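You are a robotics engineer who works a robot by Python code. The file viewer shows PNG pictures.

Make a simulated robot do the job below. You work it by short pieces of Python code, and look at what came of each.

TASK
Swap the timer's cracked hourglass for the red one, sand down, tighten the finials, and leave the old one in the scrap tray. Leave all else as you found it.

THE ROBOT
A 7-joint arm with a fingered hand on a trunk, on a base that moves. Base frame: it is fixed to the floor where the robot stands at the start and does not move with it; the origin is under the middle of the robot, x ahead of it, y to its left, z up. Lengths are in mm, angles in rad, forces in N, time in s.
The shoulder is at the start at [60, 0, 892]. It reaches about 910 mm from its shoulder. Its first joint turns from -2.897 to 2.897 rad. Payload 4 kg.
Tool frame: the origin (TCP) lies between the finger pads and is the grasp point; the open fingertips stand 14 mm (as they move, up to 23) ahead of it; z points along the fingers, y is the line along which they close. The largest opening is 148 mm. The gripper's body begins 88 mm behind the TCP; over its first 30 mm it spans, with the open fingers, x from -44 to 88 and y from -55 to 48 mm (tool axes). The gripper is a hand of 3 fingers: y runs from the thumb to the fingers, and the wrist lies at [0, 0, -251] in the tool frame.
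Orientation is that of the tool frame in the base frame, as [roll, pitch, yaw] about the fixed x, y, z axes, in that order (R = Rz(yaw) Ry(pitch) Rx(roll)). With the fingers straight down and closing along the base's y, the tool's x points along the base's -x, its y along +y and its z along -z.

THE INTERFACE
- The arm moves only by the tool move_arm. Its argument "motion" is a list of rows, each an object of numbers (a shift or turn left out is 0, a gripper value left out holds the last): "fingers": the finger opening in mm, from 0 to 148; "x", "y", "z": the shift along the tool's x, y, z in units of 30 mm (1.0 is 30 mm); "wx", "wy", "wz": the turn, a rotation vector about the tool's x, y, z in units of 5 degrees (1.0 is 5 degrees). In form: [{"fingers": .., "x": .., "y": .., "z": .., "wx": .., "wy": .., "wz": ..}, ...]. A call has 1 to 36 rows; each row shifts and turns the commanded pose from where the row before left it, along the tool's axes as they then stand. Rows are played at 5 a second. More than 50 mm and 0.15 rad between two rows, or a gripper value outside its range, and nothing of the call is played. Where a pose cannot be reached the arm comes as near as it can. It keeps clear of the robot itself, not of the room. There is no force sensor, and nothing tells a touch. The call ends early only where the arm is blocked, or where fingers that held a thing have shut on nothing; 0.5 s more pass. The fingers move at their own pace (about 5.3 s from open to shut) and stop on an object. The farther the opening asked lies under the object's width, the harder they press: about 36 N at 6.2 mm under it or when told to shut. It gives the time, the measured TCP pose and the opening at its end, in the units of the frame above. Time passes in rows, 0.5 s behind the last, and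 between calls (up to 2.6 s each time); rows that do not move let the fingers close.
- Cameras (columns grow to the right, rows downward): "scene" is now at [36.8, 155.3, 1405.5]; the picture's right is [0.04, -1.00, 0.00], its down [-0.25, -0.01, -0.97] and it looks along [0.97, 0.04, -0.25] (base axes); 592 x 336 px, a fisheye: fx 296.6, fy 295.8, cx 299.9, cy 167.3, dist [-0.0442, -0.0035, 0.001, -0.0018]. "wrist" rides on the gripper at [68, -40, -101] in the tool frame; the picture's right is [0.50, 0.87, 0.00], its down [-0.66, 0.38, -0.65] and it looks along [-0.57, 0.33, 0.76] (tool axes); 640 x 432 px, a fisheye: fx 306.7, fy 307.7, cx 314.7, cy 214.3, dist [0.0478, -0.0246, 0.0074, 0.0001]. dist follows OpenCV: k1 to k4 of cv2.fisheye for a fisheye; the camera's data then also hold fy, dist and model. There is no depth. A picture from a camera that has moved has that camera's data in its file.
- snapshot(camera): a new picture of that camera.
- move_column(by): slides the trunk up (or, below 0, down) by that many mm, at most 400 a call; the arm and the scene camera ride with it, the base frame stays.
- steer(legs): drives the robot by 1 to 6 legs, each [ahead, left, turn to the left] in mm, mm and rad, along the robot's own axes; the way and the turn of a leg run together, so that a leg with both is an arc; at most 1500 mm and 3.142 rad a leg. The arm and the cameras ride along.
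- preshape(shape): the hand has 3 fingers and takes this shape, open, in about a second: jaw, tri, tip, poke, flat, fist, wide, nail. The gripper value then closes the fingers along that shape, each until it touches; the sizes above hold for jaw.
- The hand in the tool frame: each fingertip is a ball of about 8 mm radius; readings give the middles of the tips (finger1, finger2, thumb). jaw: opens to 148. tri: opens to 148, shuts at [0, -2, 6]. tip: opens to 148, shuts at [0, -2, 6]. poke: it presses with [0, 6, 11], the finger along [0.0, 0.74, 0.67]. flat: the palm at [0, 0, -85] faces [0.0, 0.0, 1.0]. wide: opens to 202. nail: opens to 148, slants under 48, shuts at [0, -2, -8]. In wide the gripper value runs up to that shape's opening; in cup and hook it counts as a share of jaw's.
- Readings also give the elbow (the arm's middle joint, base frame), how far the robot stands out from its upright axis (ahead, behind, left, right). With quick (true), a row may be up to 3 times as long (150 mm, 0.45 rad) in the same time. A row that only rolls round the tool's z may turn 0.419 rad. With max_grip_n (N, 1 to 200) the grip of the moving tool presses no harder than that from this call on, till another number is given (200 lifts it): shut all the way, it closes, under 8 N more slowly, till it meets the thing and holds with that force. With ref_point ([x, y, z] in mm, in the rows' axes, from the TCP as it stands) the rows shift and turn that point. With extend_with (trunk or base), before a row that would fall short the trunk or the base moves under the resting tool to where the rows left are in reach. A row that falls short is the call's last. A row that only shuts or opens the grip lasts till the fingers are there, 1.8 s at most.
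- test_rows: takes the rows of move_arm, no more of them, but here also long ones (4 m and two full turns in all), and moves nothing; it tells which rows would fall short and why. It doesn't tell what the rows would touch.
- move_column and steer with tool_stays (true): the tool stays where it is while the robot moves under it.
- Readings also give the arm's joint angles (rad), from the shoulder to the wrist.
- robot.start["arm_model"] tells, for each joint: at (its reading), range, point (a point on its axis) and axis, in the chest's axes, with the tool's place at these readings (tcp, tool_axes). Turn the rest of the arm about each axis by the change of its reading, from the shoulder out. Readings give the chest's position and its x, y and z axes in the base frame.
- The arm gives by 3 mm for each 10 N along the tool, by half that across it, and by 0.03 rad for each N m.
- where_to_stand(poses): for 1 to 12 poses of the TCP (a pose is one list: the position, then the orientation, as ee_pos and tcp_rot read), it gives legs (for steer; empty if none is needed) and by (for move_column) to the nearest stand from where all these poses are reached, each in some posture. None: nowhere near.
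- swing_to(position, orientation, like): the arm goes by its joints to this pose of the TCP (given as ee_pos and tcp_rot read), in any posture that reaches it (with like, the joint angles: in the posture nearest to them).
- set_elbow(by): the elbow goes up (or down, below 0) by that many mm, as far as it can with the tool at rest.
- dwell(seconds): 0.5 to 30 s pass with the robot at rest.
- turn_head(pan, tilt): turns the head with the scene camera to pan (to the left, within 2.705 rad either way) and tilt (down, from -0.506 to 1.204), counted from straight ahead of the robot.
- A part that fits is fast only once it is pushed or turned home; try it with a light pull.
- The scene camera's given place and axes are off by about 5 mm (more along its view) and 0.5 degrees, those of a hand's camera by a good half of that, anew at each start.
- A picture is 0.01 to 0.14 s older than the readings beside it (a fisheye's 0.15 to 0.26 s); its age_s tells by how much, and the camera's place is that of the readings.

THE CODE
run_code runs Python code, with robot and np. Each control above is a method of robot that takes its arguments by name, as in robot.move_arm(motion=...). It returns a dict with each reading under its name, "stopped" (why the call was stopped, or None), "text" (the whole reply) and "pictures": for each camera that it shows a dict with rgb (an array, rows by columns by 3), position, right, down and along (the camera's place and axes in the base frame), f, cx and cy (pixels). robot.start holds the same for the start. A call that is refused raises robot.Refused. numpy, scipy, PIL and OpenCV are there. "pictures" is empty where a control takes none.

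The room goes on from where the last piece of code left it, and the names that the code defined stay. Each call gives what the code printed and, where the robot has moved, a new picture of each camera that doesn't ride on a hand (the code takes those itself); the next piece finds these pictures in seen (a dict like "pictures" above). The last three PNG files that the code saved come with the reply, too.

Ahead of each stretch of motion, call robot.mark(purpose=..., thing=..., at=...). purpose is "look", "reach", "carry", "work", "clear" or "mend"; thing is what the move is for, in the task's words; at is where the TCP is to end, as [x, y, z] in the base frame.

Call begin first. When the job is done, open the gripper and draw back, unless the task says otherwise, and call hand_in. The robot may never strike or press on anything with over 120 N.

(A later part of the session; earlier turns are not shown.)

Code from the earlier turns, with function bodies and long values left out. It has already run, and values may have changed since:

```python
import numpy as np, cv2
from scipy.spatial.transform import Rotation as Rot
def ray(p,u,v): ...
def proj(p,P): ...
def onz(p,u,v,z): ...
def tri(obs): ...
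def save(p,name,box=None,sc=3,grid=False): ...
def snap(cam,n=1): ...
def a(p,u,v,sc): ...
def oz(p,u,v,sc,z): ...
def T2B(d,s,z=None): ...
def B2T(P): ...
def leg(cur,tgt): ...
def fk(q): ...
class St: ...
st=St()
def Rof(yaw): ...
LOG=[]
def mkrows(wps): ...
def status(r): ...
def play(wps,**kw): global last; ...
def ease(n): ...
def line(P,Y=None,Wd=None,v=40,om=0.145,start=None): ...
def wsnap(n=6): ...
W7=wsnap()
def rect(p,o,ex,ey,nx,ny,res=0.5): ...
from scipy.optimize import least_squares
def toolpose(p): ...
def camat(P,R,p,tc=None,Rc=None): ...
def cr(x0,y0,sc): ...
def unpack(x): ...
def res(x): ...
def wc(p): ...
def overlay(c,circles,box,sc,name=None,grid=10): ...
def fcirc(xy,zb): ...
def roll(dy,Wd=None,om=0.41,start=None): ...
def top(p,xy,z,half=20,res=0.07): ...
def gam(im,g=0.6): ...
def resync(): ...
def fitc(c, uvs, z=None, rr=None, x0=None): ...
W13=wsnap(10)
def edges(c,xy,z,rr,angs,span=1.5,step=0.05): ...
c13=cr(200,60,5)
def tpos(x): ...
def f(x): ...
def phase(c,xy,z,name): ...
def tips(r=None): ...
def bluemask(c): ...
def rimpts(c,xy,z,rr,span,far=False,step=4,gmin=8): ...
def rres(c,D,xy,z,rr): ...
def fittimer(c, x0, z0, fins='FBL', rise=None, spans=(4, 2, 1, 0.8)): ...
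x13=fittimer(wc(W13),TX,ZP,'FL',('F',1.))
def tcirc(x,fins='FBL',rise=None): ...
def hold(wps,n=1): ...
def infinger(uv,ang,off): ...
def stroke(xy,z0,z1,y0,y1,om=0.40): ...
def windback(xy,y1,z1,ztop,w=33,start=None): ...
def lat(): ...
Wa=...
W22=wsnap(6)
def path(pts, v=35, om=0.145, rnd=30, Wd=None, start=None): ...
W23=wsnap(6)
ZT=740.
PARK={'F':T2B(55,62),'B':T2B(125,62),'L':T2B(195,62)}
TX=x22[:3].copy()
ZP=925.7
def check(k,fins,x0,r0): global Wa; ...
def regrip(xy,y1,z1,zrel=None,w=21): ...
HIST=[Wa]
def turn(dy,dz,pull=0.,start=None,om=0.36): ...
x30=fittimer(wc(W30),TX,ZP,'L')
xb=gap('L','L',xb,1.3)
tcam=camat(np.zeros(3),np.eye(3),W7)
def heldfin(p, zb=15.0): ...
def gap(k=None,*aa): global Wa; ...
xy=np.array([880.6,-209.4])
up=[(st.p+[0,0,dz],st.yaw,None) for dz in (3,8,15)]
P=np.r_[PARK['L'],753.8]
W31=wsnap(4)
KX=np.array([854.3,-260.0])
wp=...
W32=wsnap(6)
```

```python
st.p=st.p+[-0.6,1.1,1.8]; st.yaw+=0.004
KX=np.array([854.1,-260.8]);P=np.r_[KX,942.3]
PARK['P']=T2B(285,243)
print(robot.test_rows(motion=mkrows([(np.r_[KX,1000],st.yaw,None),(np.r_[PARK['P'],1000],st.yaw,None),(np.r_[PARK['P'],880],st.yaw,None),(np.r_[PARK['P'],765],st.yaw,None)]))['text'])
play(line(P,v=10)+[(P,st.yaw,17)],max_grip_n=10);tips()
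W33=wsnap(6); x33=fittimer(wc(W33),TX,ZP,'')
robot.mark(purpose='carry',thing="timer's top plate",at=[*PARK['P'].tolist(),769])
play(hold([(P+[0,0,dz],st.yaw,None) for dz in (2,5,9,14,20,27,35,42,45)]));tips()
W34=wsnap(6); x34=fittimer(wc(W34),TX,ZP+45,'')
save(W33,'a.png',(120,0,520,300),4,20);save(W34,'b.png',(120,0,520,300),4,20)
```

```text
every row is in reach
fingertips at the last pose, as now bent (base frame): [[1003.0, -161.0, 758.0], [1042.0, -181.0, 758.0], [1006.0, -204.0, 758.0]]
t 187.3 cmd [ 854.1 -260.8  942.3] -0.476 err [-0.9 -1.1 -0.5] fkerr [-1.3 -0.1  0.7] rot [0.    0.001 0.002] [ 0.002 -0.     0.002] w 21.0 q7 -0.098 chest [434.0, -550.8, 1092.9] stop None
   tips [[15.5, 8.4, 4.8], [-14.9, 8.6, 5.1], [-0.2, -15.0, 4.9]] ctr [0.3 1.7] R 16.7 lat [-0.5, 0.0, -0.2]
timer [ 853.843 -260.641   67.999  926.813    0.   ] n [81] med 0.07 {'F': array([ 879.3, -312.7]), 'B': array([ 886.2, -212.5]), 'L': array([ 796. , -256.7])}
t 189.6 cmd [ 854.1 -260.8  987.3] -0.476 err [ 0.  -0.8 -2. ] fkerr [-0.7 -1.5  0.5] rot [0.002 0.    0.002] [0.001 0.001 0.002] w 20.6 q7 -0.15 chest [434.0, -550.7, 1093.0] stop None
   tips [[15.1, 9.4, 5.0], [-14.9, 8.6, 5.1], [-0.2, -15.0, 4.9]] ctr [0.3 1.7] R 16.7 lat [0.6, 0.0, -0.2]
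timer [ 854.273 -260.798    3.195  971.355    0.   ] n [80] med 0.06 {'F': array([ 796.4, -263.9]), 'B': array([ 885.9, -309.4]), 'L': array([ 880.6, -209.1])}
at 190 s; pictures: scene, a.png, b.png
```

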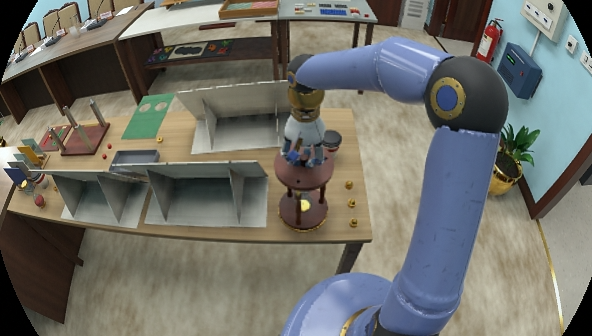

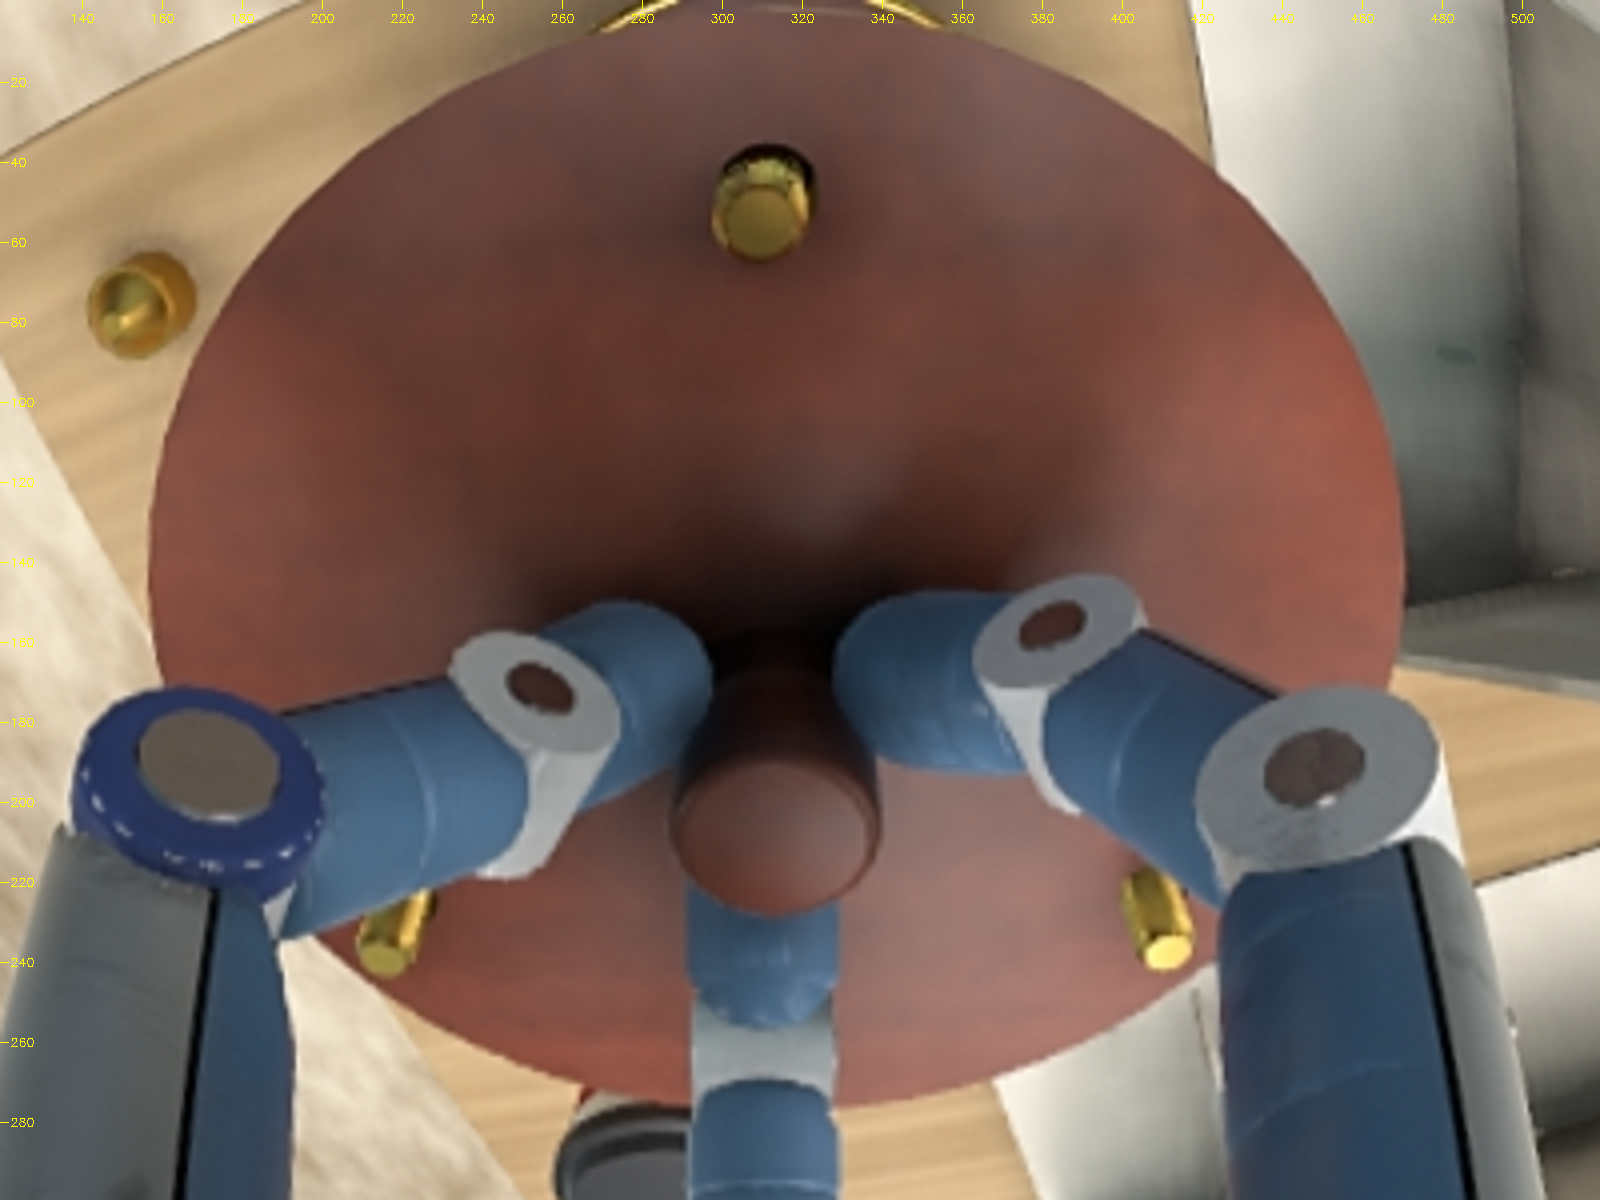

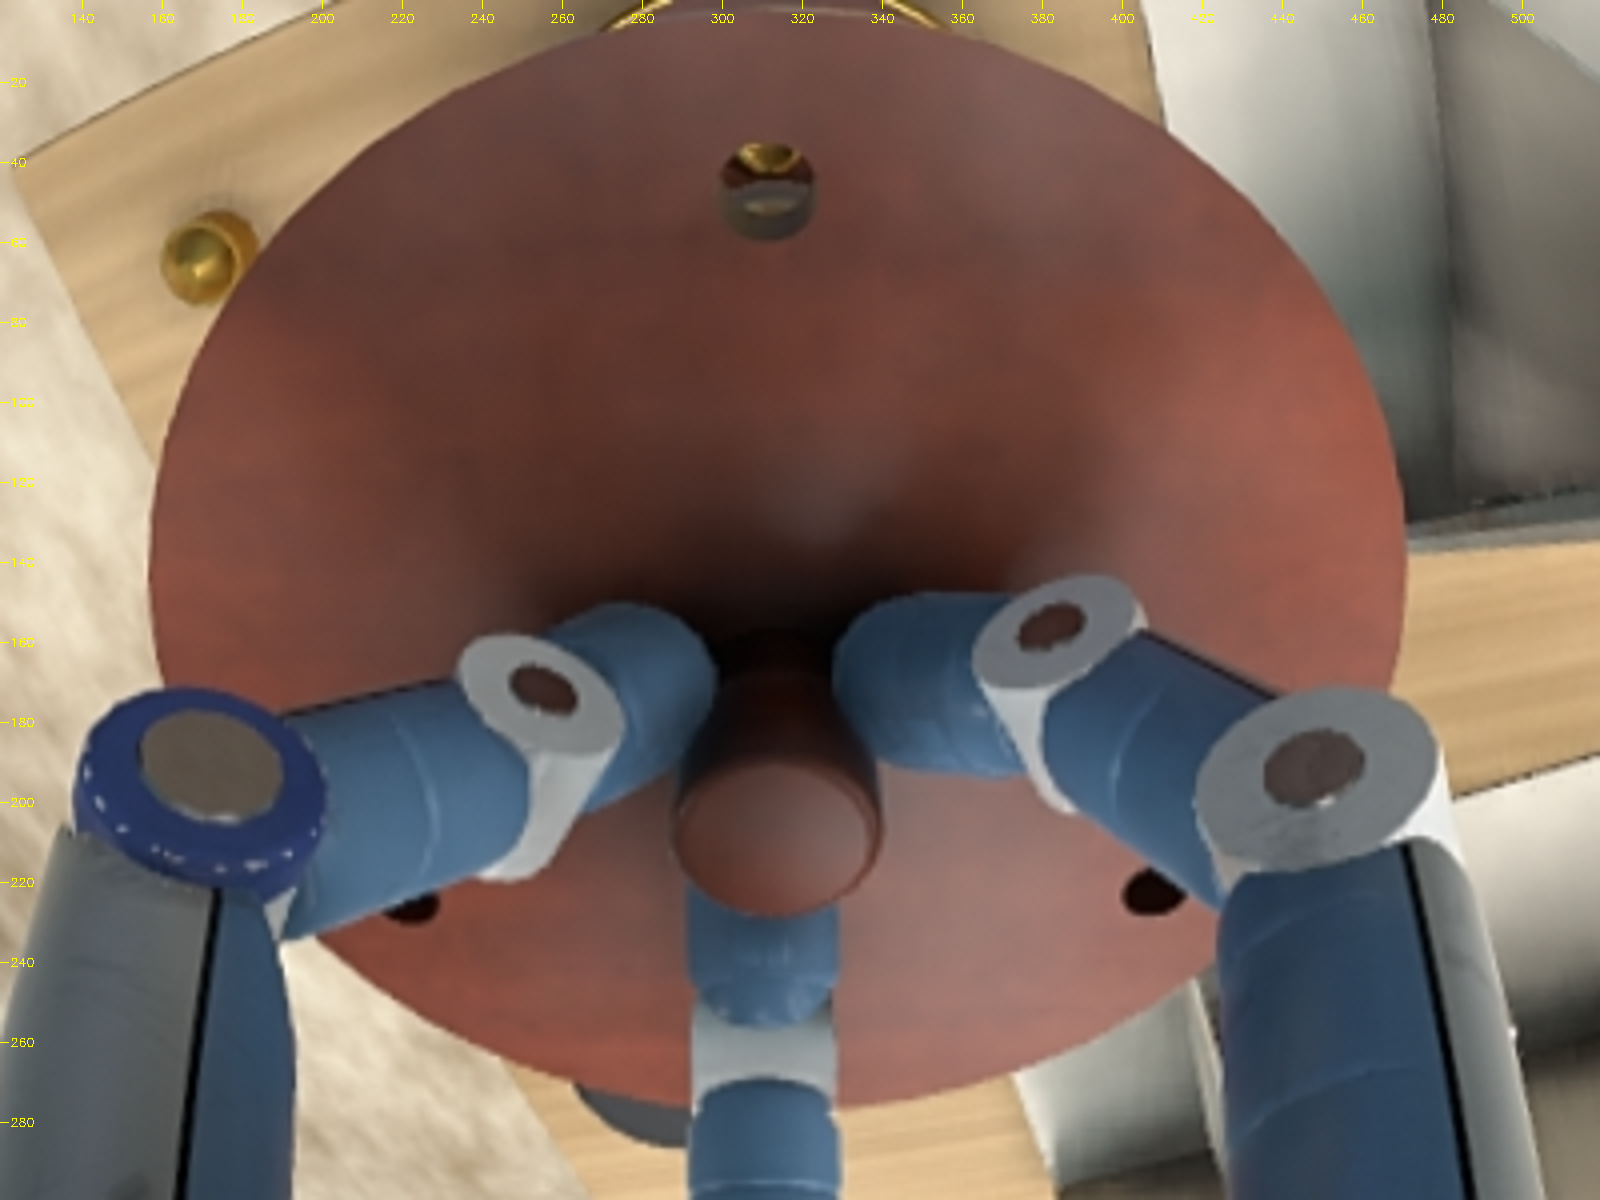

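```python
c=wc(W13);s_=least_squares(lambda z:[np.linalg.norm(onz(c,*uv,z[0])[:2]-x13[:2])-74.7 for uv in c13((720,190),(900,211),(550,206),(1050,283))],[915]);print('thick',x13[3]-s_.x[0],s_.fun)
TH=x13[3]-s_.x[0]
play(hold(path([(np.r_[PARK['P'],990],st.yaw),(np.r_[PARK['P'],ZT+TH+15.5+20],st.yaw)],v=28,rnd=20)));tips()
W35=wsnap(6);S35=snap('scene',8)
save(W35,'a.png',sc=2.5);save(S35,'b.png',(240,90,380,240),7,10)
```

```text
thick 16.107238835783278 [-0.66073432  0.33925548 -0.00793891  0.83223218]
t 193.0 cmd [1017.4 -180.7  791.6] -0.476 err [ 0.5 -0.6 -1.1] fkerr [ 1.6 -0.1 -1.3] rot [0.    0.001 0.002] [0.001 0.002 0.002] w 20.4 q7 -0.281 chest [435.4, -550.5, 1090.8] stop None
   tips [[15.1, 9.4, 5.0], [-13.2, 7.8, 5.1], [-0.2, -15.0, 4.9]] ctr [1.4 1. ] R 16.1 lat [0.6, -0.2, -0.2]
at 193 s; pictures: scene, a.png, b.png
```

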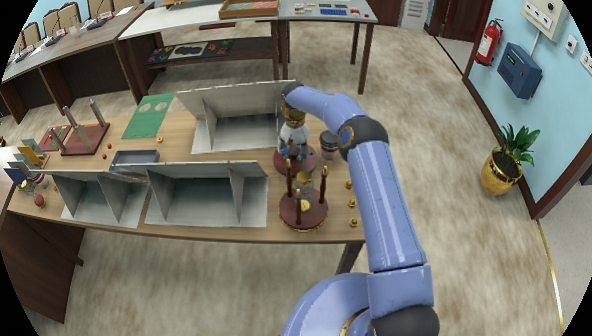

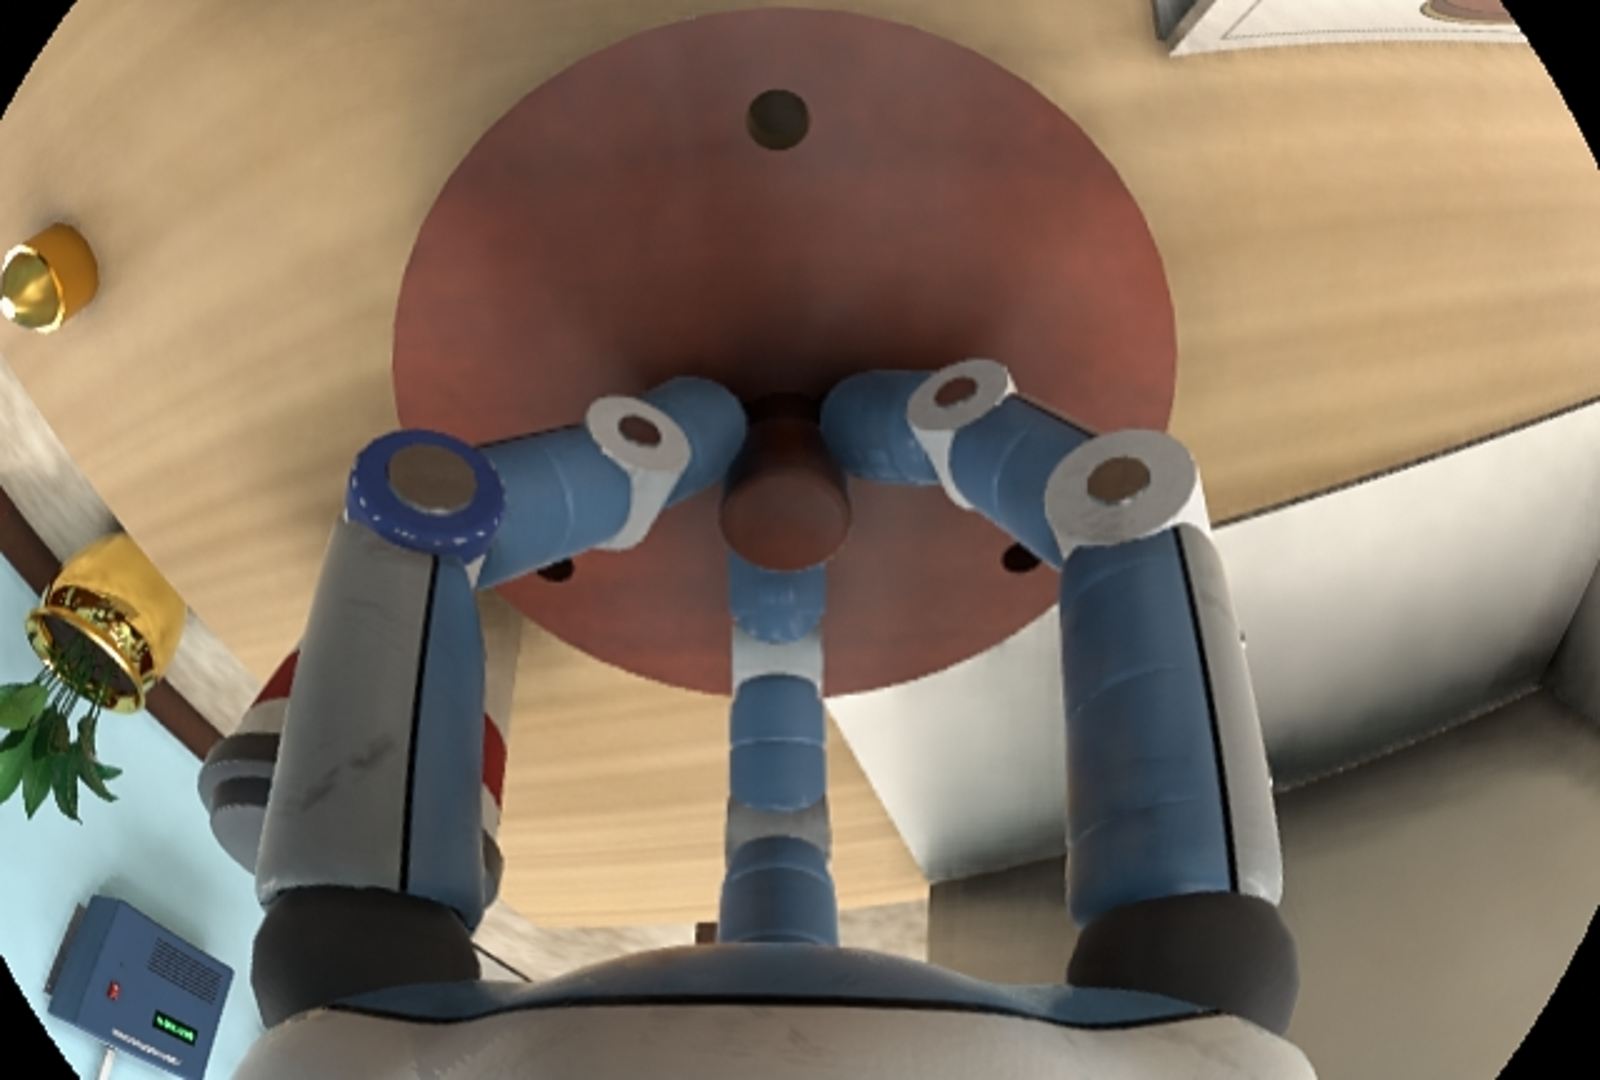

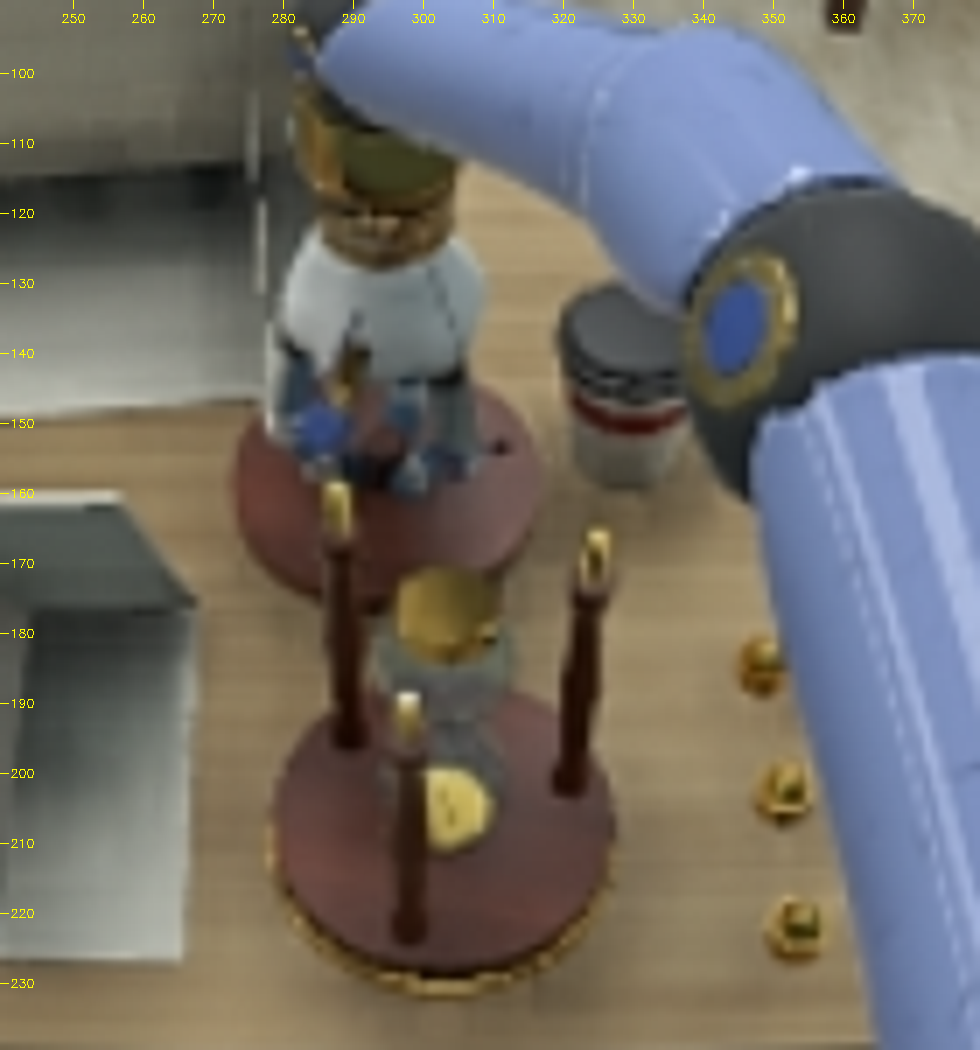

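```python
P=np.r_[PARK['P'],771.5]
play([(np.r_[PARK['P'],z],st.yaw,None) for z in (786,779,774.5,772,771.5)]);tips()
W36=wsnap(4);x36=fittimer(wc(W36),[*PARK['P'],3.19],756,'')
play([(P,st.yaw,34)])
robot.mark(purpose='reach',thing='cracked hourglass',at=[853.8,-260.8,900])
play(hold(path([(np.r_[PARK['P'],810],st.yaw)],v=20)[:-1]+path([(np.r_[PARK['P'],985],st.yaw),(np.r_[KX,985],st.yaw),(np.r_[KX,965],st.yaw)],v=35,Wd=66,start=(np.r_[PARK['P'],795],st.yaw))))
W37=wsnap(8);S37=snap('scene',8)
save(W37,'a.png',(160,0,470,270),5,10);save(S37,'b.png',(240,90,380,240),7,10)
```

```text
t 194.5 cmd [1017.4 -180.7  771.5] -0.476 err [-1.2 -0.5 -0.7] fkerr [ 0.9  0.3 -0.8] rot [0.    0.001 0.002] [0.001 0.002 0.001] w 19.7 q7 -0.281 chest [435.4, -550.5, 1090.8] stop None
   tips [[15.1, 9.4, 5.0], [-13.2, 7.8, 5.1], [-0.2, -15.0, 4.9]] ctr [1.4 1. ] R 16.1 lat [0.6, -0.2, -0.2]
timer [1017.611 -180.252    3.195  755.283    0.   ] n [82] med 0.13 {'F': array([ 959.7, -183.3]), 'B': array([1049.2, -228.9]), 'L': array([1043.9, -128.5])}
t 195.7 cmd [1017.4 -180.7  771.5] -0.476 err [-1.1 -0.4 -1. ] fkerr [ 0.5  0.  -1.7] rot [0.    0.001 0.002] [0.001 0.003 0.001] w 34.8 q7 -0.281 chest [435.2, -550.6, 1090.8] stop None
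t 198.7 cmd [ 854.1 -260.8  965. ] -0.476 err [-0.5 -0.2  1.5] fkerr [-0.7 -1.1  0.4] rot [ 0.003 -0.     0.002] [ 0.002 -0.001  0.001] w 67.2 q7 -0.11 chest [435.1, -551.6, 1091.4] stop None
at 199 s; pictures: scene, a.png, b.png
```

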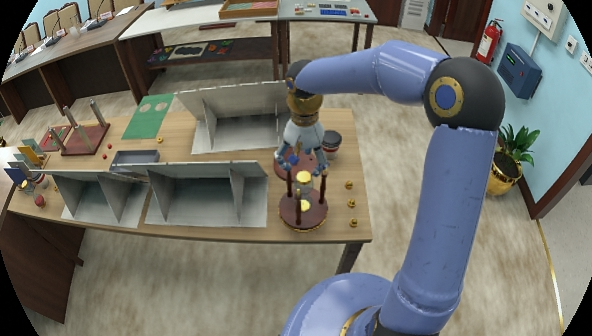

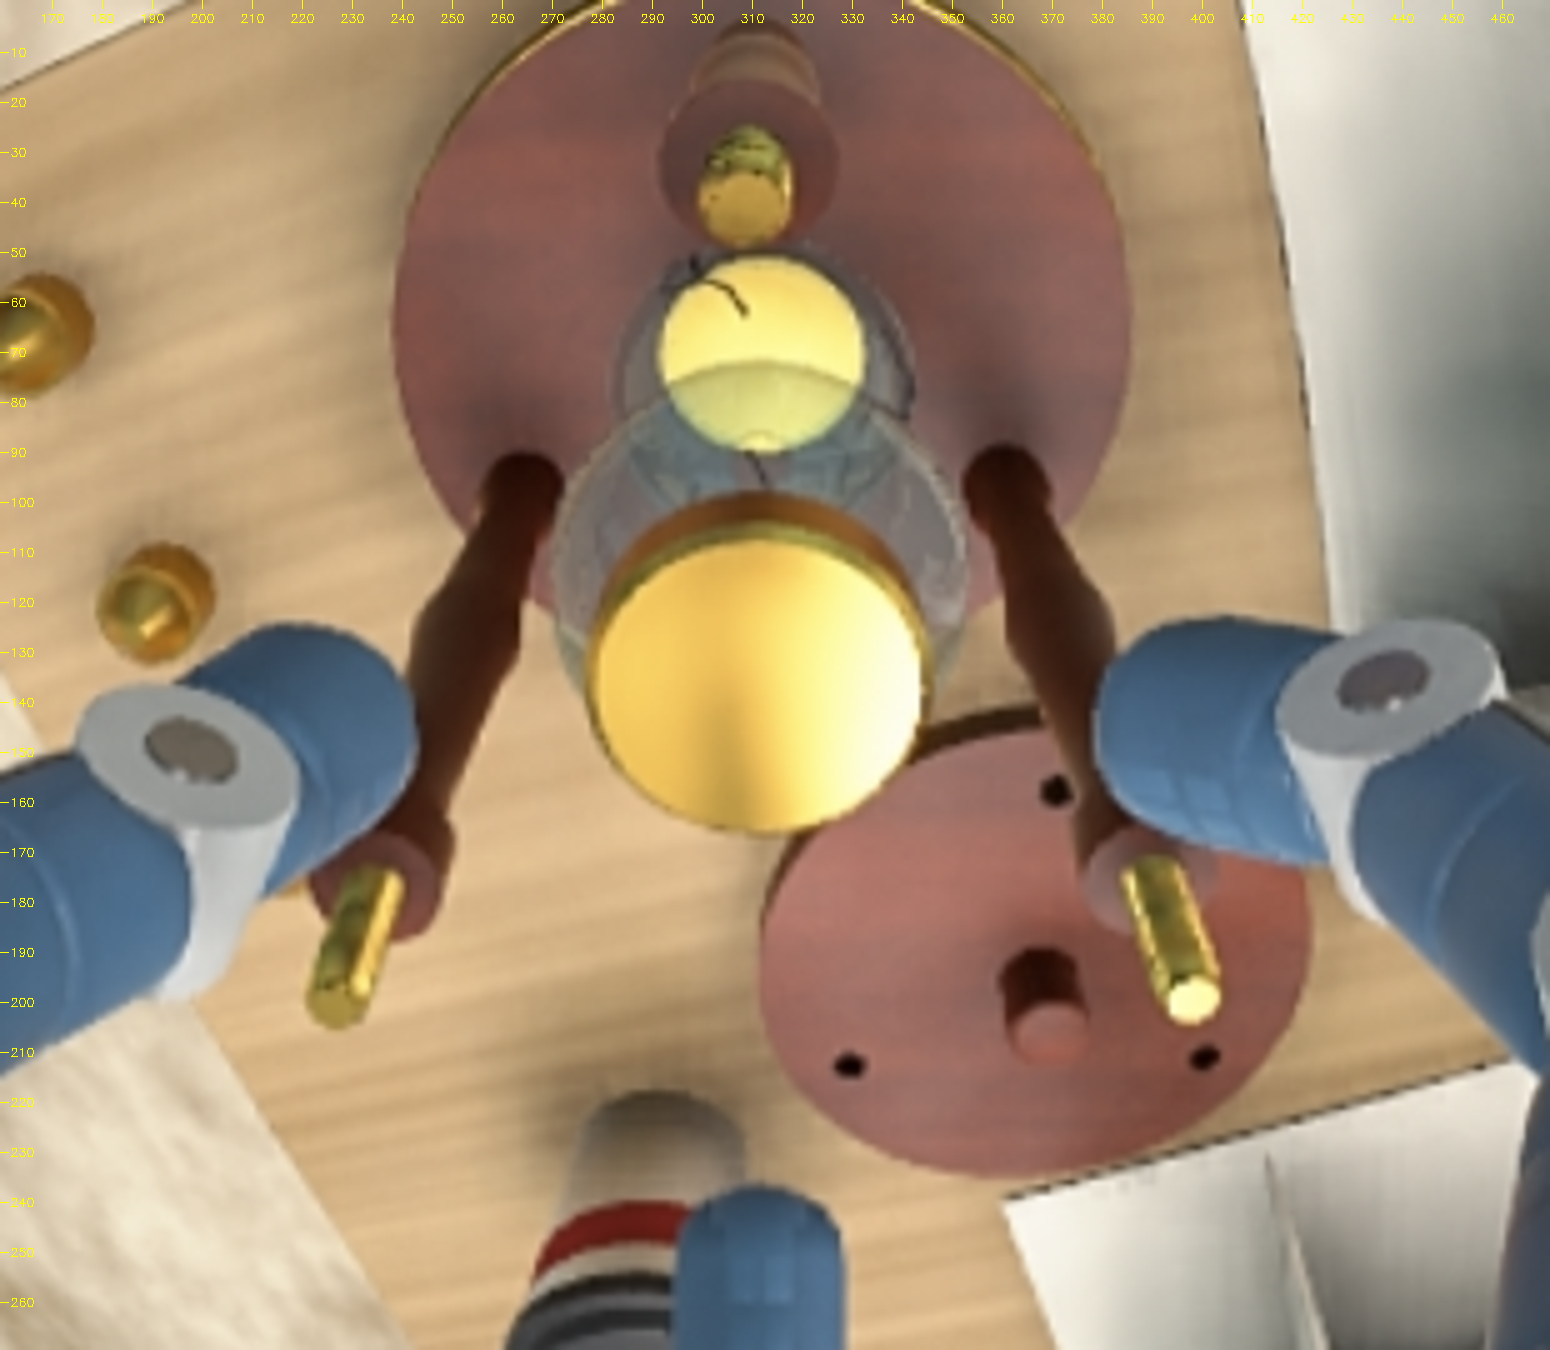

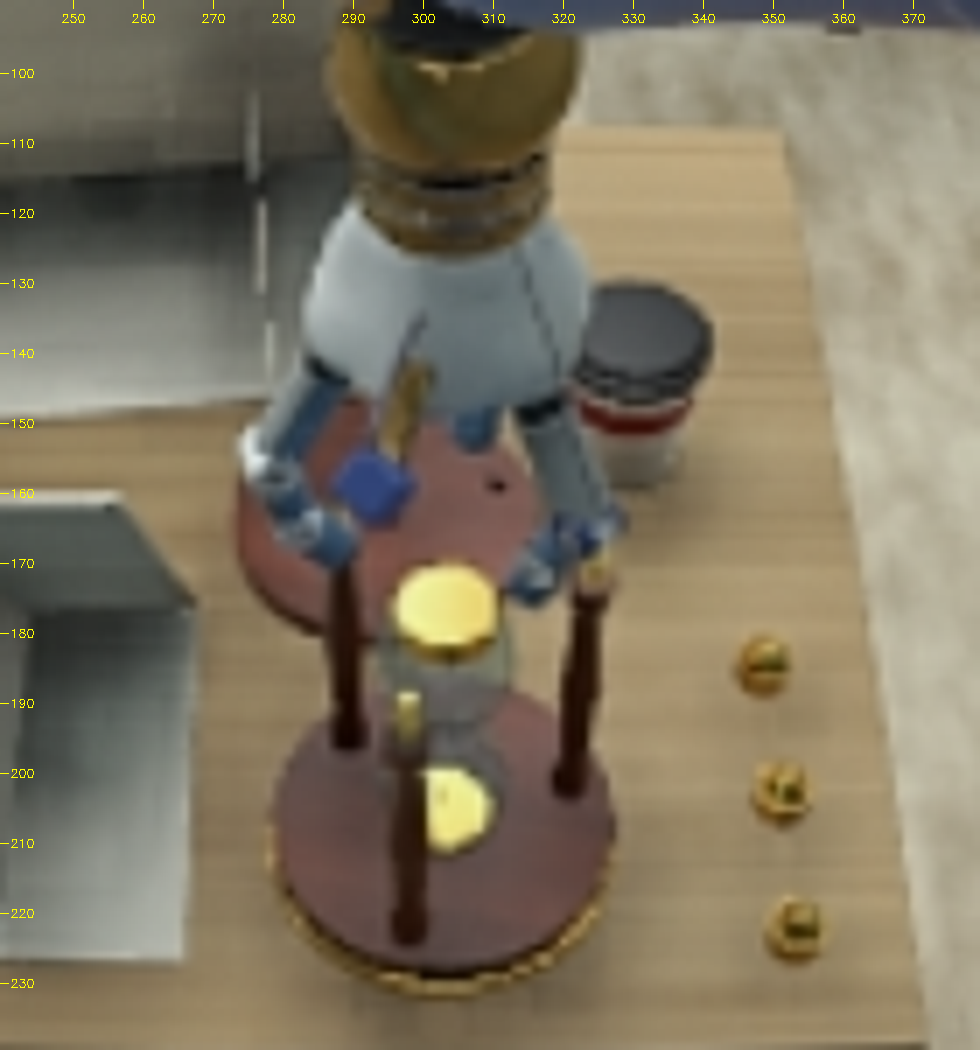

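```python
c=wc(W37);c37=cr(160,0,5)
def fitstuds(c,obs,x0,z=None):
    def f(x):
        t=tpos(x);return np.concatenate([proj(c,np.r_[t[k],x[3] if z is None else z])-uv for k,uv in obs.items()])
    s_=least_squares(f,np.r_[x0[:3],937] if z is None else x0[:3]);print('studs',s_.x.round(3),s_.fun.round(1));return s_.x
xs37=fitstuds(c,dict(zip('FBL',c37((744,209),(336,1005),(1193,1000)))),TX)
c33=cr(120,0,4);xs33=fitstuds(wc(W33),dict(zip('FBL',c33((758,222),(387,957),(1168,952)))),TX)
K_=xs37[:2]
def coax(c,uvs,K_,z0,rr=None):
    s_=least_squares(lambda x:[np.linalg.norm(onz(c,*uv,x[0])[:2]-K_)-(x[1] if rr is None else rr) for uv in uvs],[z0,20] if rr is None else [z0]);return s_.x.round(1),np.round(s_.fun,1)
print('cap top',coax(c,c37((596,685),(921,685),(760,540),(760,831),(640,583),(880,585)),K_,915))
print('cap chamfer',coax(c,c37((586,680),(932,680),(760,521)),K_,915))
print('cap bottom',coax(c,c37((760,490),(680,510),(840,510)),K_,905,19))
print('low cap inner',coax(c,c37((659,355),(865,355),(762,257),(762,451)),K_,765))
print('post L',coax(c,c37((1083,890),(1216,865),(1150,935)),tpos(xs37)['L'],910),'post F',coax(c,c37((657,163),(838,160),(748,78)),tpos(xs37)['F'],910))
def mind(c,uv,K_):
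    d=ray(c,*uv);t=((K_-c['position'][:2])@d[:2])/(d[:2]@d[:2]);Q=c['position']+t*d;return np.round([Q[2],np.linalg.norm(Q[:2]-K_)],1)
print('bulb',[mind(c,uv,K_) for uv in c37((551,580),(969,570),(575,490),(945,480),(570,670),(612,385),(914,380))])
print('plate holes',[B2T(onz(c,*uv,756)) for uv in c37((1056,790),(850,1066),(1205,1058))])
xP=fitstuds(c,dict(zip('FBL',c37((1056,790),(850,1066),(1205,1058)))),np.r_[PARK['P'],3.19],756)
```

```text
studs [ 855.276 -261.882    3.203  929.082] [ 0.3 -0.2  0.1  0.6 -0.5 -0.4]
studs [ 854.864 -261.085    3.205  937.042] [ 0.2  0.2 -0.4  0.4  0.1 -0.6]
cap top (array([908.6,  18.8]), array([-0.1, -0.1, -0.1,  0.1,  0.1,  0.2]))
cap chamfer (array([906.5,  20.1]), array([-0.,  0., -0.]))
cap bottom (array([893.2]), array([-0. , -0. ,  0.1]))
low cap inner (array([756.2,  20.5]), array([ 0.4, -0.1, -0.1, -0.1]))
post L (array([904.3,   8.9]), array([ 0., -0.,  0.])) post F (array([901.5,   9.3]), array([ 0.2, -0.2,  0. ]))
bulb [array([896.2,  26.4]), array([892.1,  26.9]), array([865.,  27.]), array([859.1,  27.3]), array([914.8,  21.5]), array([810.8,  26.7]), array([806.1,  27.3])]
plate holes [array([221.9, 255.2, 756. ]), array([292.7, 188.6, 756. ]), array([315.1, 283.3, 756. ])]
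studs [1010.014 -183.742    3.221] [ 0.1 -1.  -1.1  0.9  1.   0.7]
at 199 s; pictures: none, as the robot has not moved
```

```python
def soft(wps,p_prev=None):
    # finish with two short rows so the hand settles smoothly
    pa,ya=(wps[-2][0],wps[-2][1]) if len(wps)>1 else (st.p,st.yaw); pb,yb,w=wps[-1]
    return wps[:-1]+[(pa+(pb-pa)*t,ya+(yb-ya)*t,w) for t in (0.72,0.96,1.0)]
P=np.array([855.2,-261.1,914.3])
play(soft(line(P,Wd=50,v=14))+[(P,st.yaw,36)],max_grip_n=8);tips()
W38=wsnap(8)
K_=np.array([854.9,-261.3])
overlay(wc(W38),[(K_,916.6,18.8),(K_,904.5,20.1),(K_,764.2,20.1)]+[(v,937,3.3) for v in tpos(xs33).values()],(160,0,470,270),5,'a.png');
```

```text
t 201.0 cmd [ 855.2 -261.1  914.3] -0.476 err [ 0.  -1.3 -0.3] fkerr [-0.1 -1.4 -1. ] rot [0.002 0.002 0.002] [0.002 0.001 0.002] w 38.4 q7 -0.063 chest [434.7, -551.6, 1091.4] stop None
   tips [[23.2, 14.1, 4.4], [-21.4, 13.5, 5.8], [0.6, -24.8, 5.1]] ctr [1.1 0.9] R 25.7 lat [0.6, -1.0, 0.6]
at 201 s; pictures: scene, a.png
```

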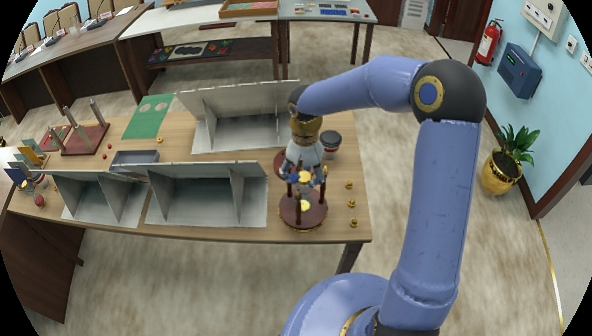

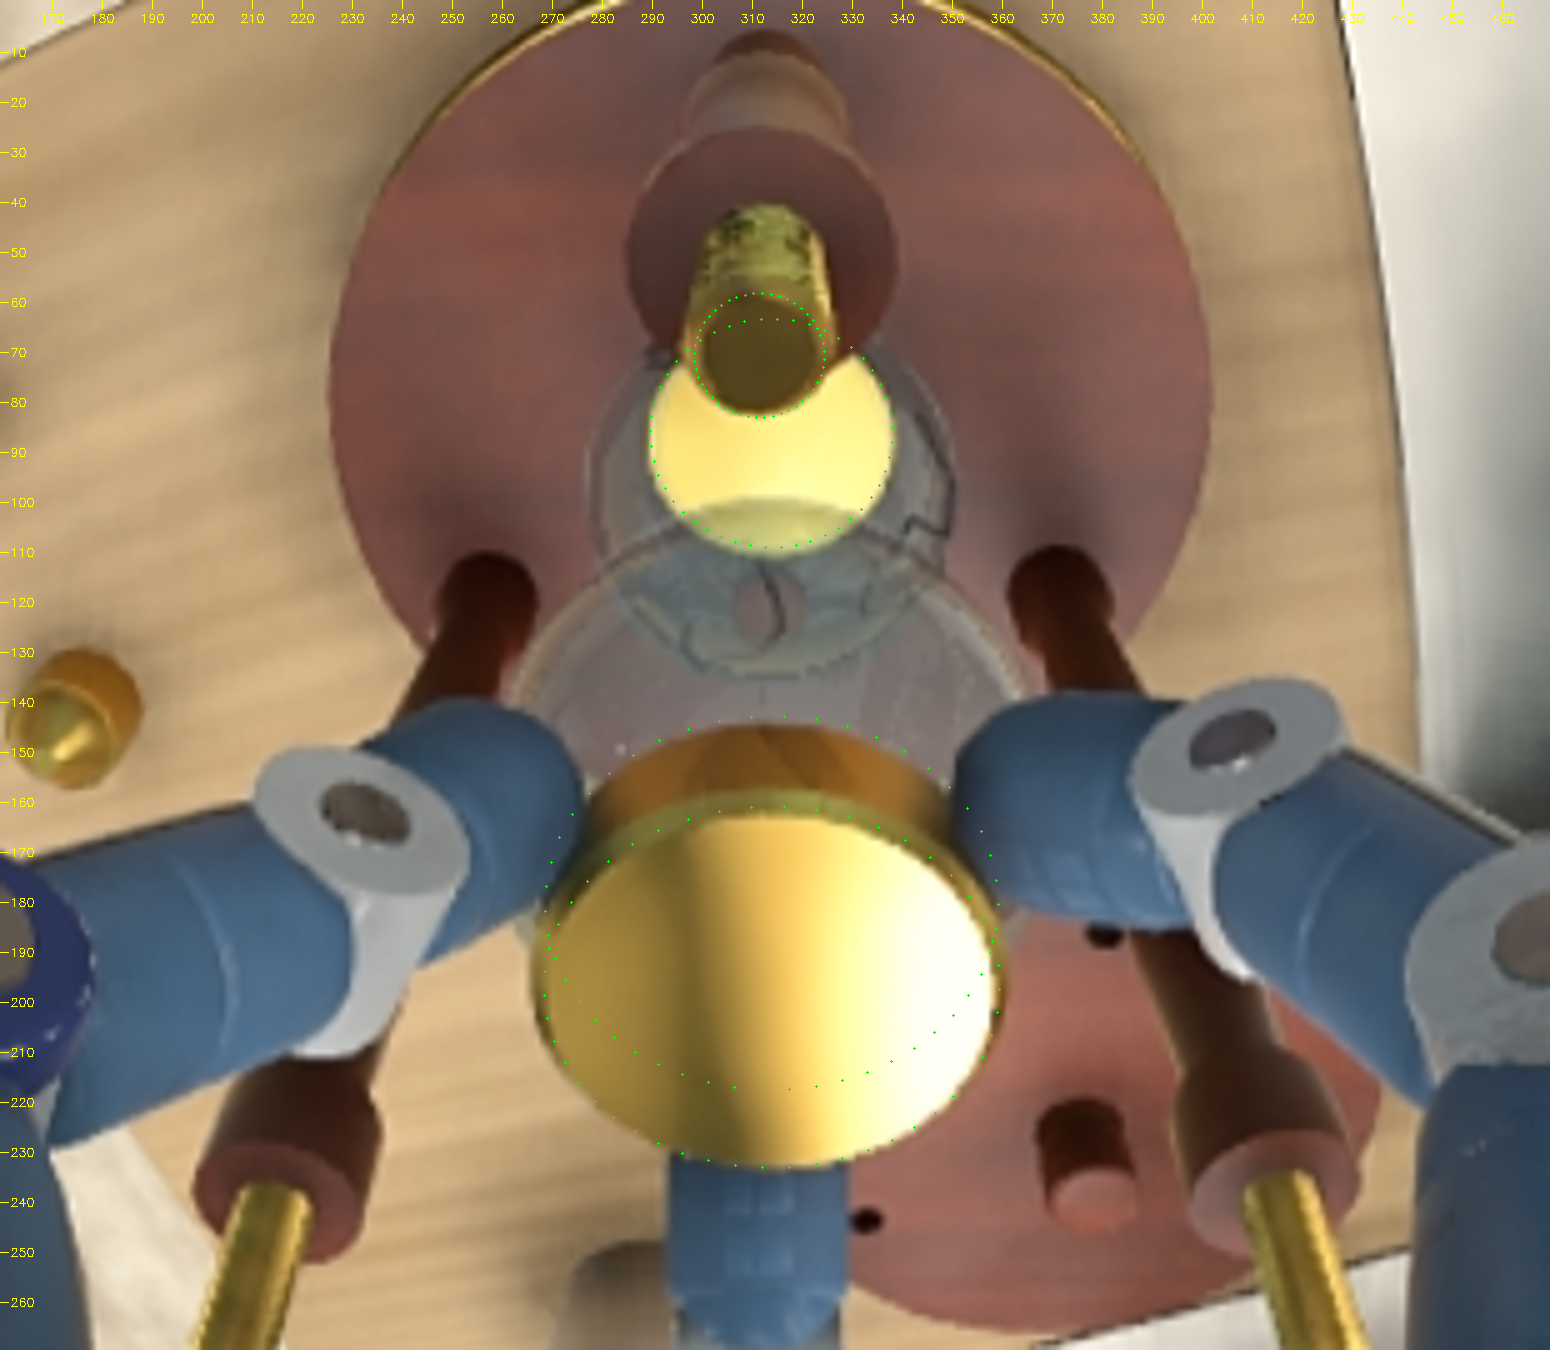

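```python
TRAY=T2B(285,868)
robot.mark(purpose='carry',thing='cracked hourglass',at=[*TRAY.tolist(),904])
up=[(P+[0,0,dz],st.yaw,None) for dz in (2,6,12,21)]
play(soft(up+path([(P+[0,0,215],st.yaw),(T2B(200,190,1200),st.yaw)],v=30,rnd=25,start=up[-1][:2])));tips()
W39=wsnap(8);S39=snap('scene',8)
save(W39,'a.png',sc=2.5,grid=40);save(S39,'b.png',(240,0,380,240),5,10)
```

```text
t 205.0 cmd [ 952.6 -257.1 1200. ] -0.476 err [ 1.4 -0.5 -0.9] fkerr [ 0.3 -1.  -1. ] rot [0.002 0.002 0.002] [0.002 0.001 0.003] w 38.3 q7 -0.375 chest [434.8, -551.5, 1091.6] stop None
   tips [[23.1, 13.0, 4.7], [-21.4, 13.5, 5.8], [0.6, -24.8, 5.1]] ctr [0.7 0.7] R 25.5 lat [-0.3, -1.0, 0.6]
at 205 s; pictures: scene, a.png, b.png
```

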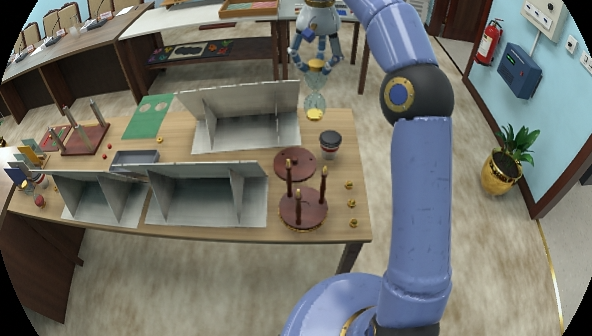

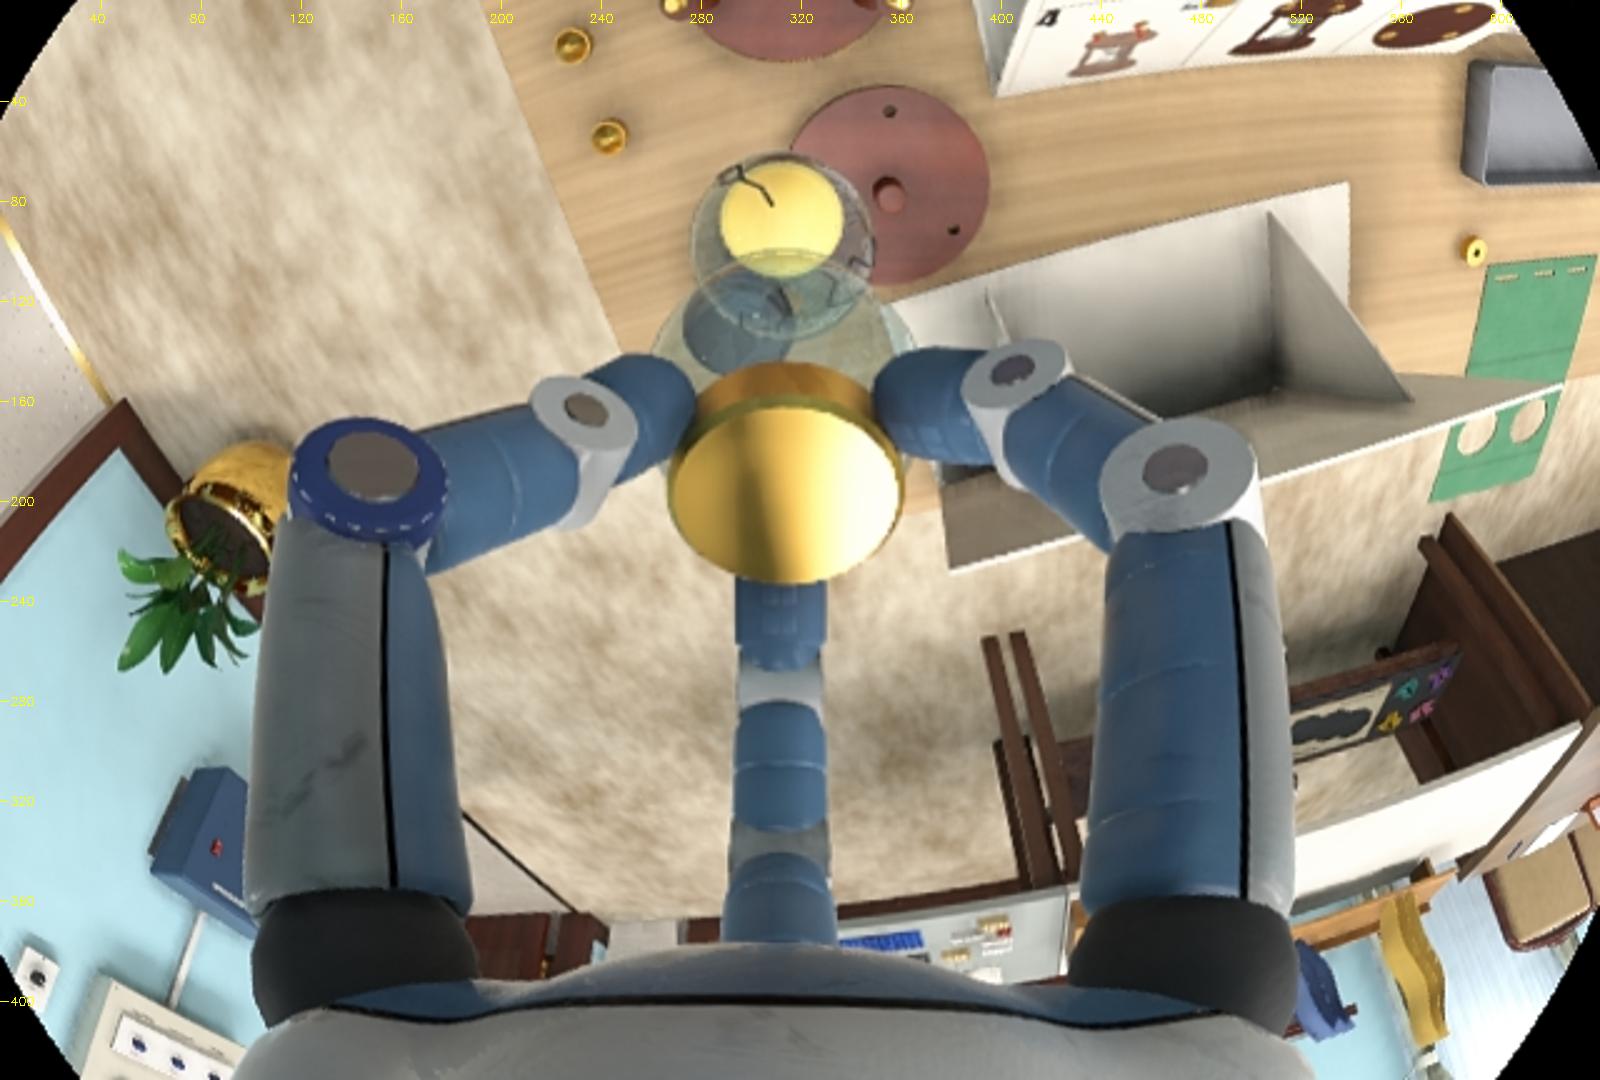

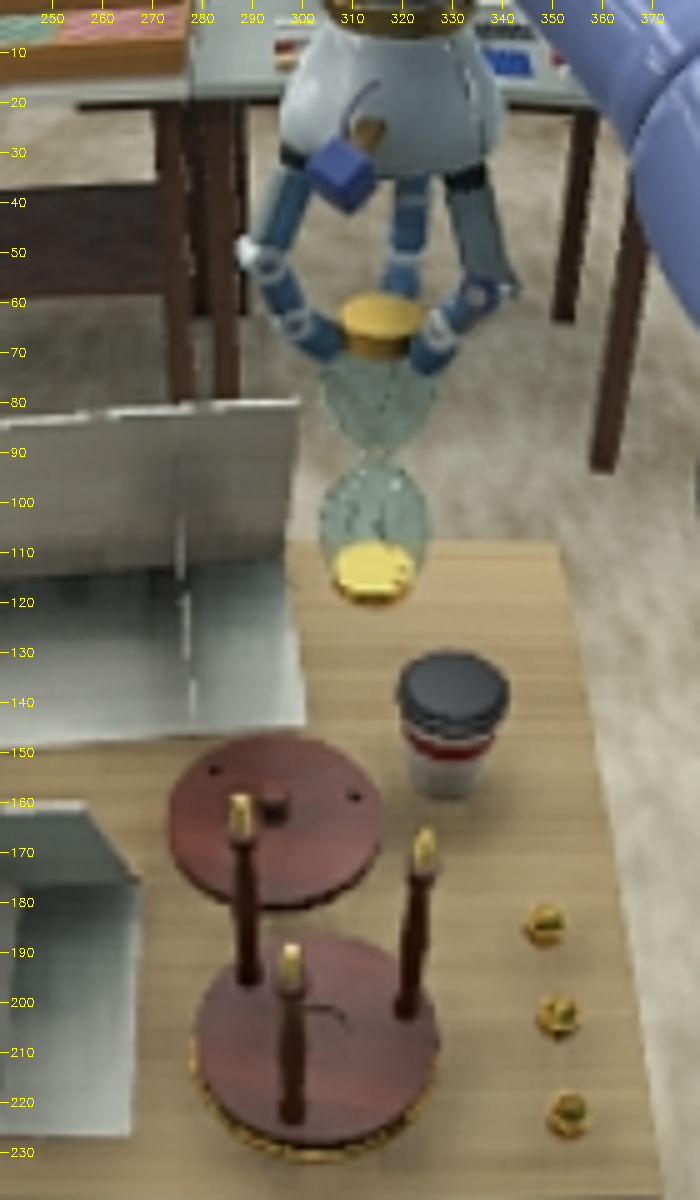

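```python
def drive(d,s,hd):
    global last
    r0=LOG[-1][2];L=leg(np.array(r0['robot x, y, heading']),np.r_[T2B(d,s),hd]);print(L)
    r=robot.steer(legs=[L]);last=r
    C0=np.array(r0['chest axes']).T;C1=np.array(r['chest axes']).T
    st.p=np.array(r['chest position'])+C1@C0.T@(st.p-r0['chest position']);st.yaw+=Rot.from_matrix(C1@C0.T).as_rotvec()[2]
    LOG.append((st.p.copy(),st.yaw,{k:v for k,v in r.items() if k!='pictures'}));status(r);print(r['robot x, y, heading'],B2T(st.p));return r
cb=cr(240,0,5)
print('length',[mind(S39,uv,np.array([953.5,-257.8])) for uv in cb((380,313),(373,567))])
drive(-368,895,0.32);tips()
W40=wsnap(8);S40=snap('scene',8)
save(W40,'a.png',sc=2.5,grid=40);save(S40,'b.png',sc=3,grid=40)
```

```text
length [array([1204.6,    0.4]), array([1052.6,    1.3])]
[23.392868902151207, 829.7069427048834, -0.0010000000000000009]
t 210.5 cmd [ 730.5  529.2 1200.4] -0.499 err [-0.3 -0.4 -0.6] fkerr [-0.1 -1.  -1.6] rot [0.005 0.002 0.   ] [0.002 0.002 0.002] w 37.5 q7 -0.374 chest [206.1, 246.7, 1091.9] stop None
[205.7, 244.3, 0.293] [ 228.  1006.6 1200.4]
   tips [[23.1, 13.0, 4.7], [-21.7, 11.7, 4.3], [0.2, -25.1, 6.8]] ctr [1.  0.3] R 25.4 lat [-0.3, 0.7, 0.2]
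at 210 s; pictures: scene, a.png, b.png
```

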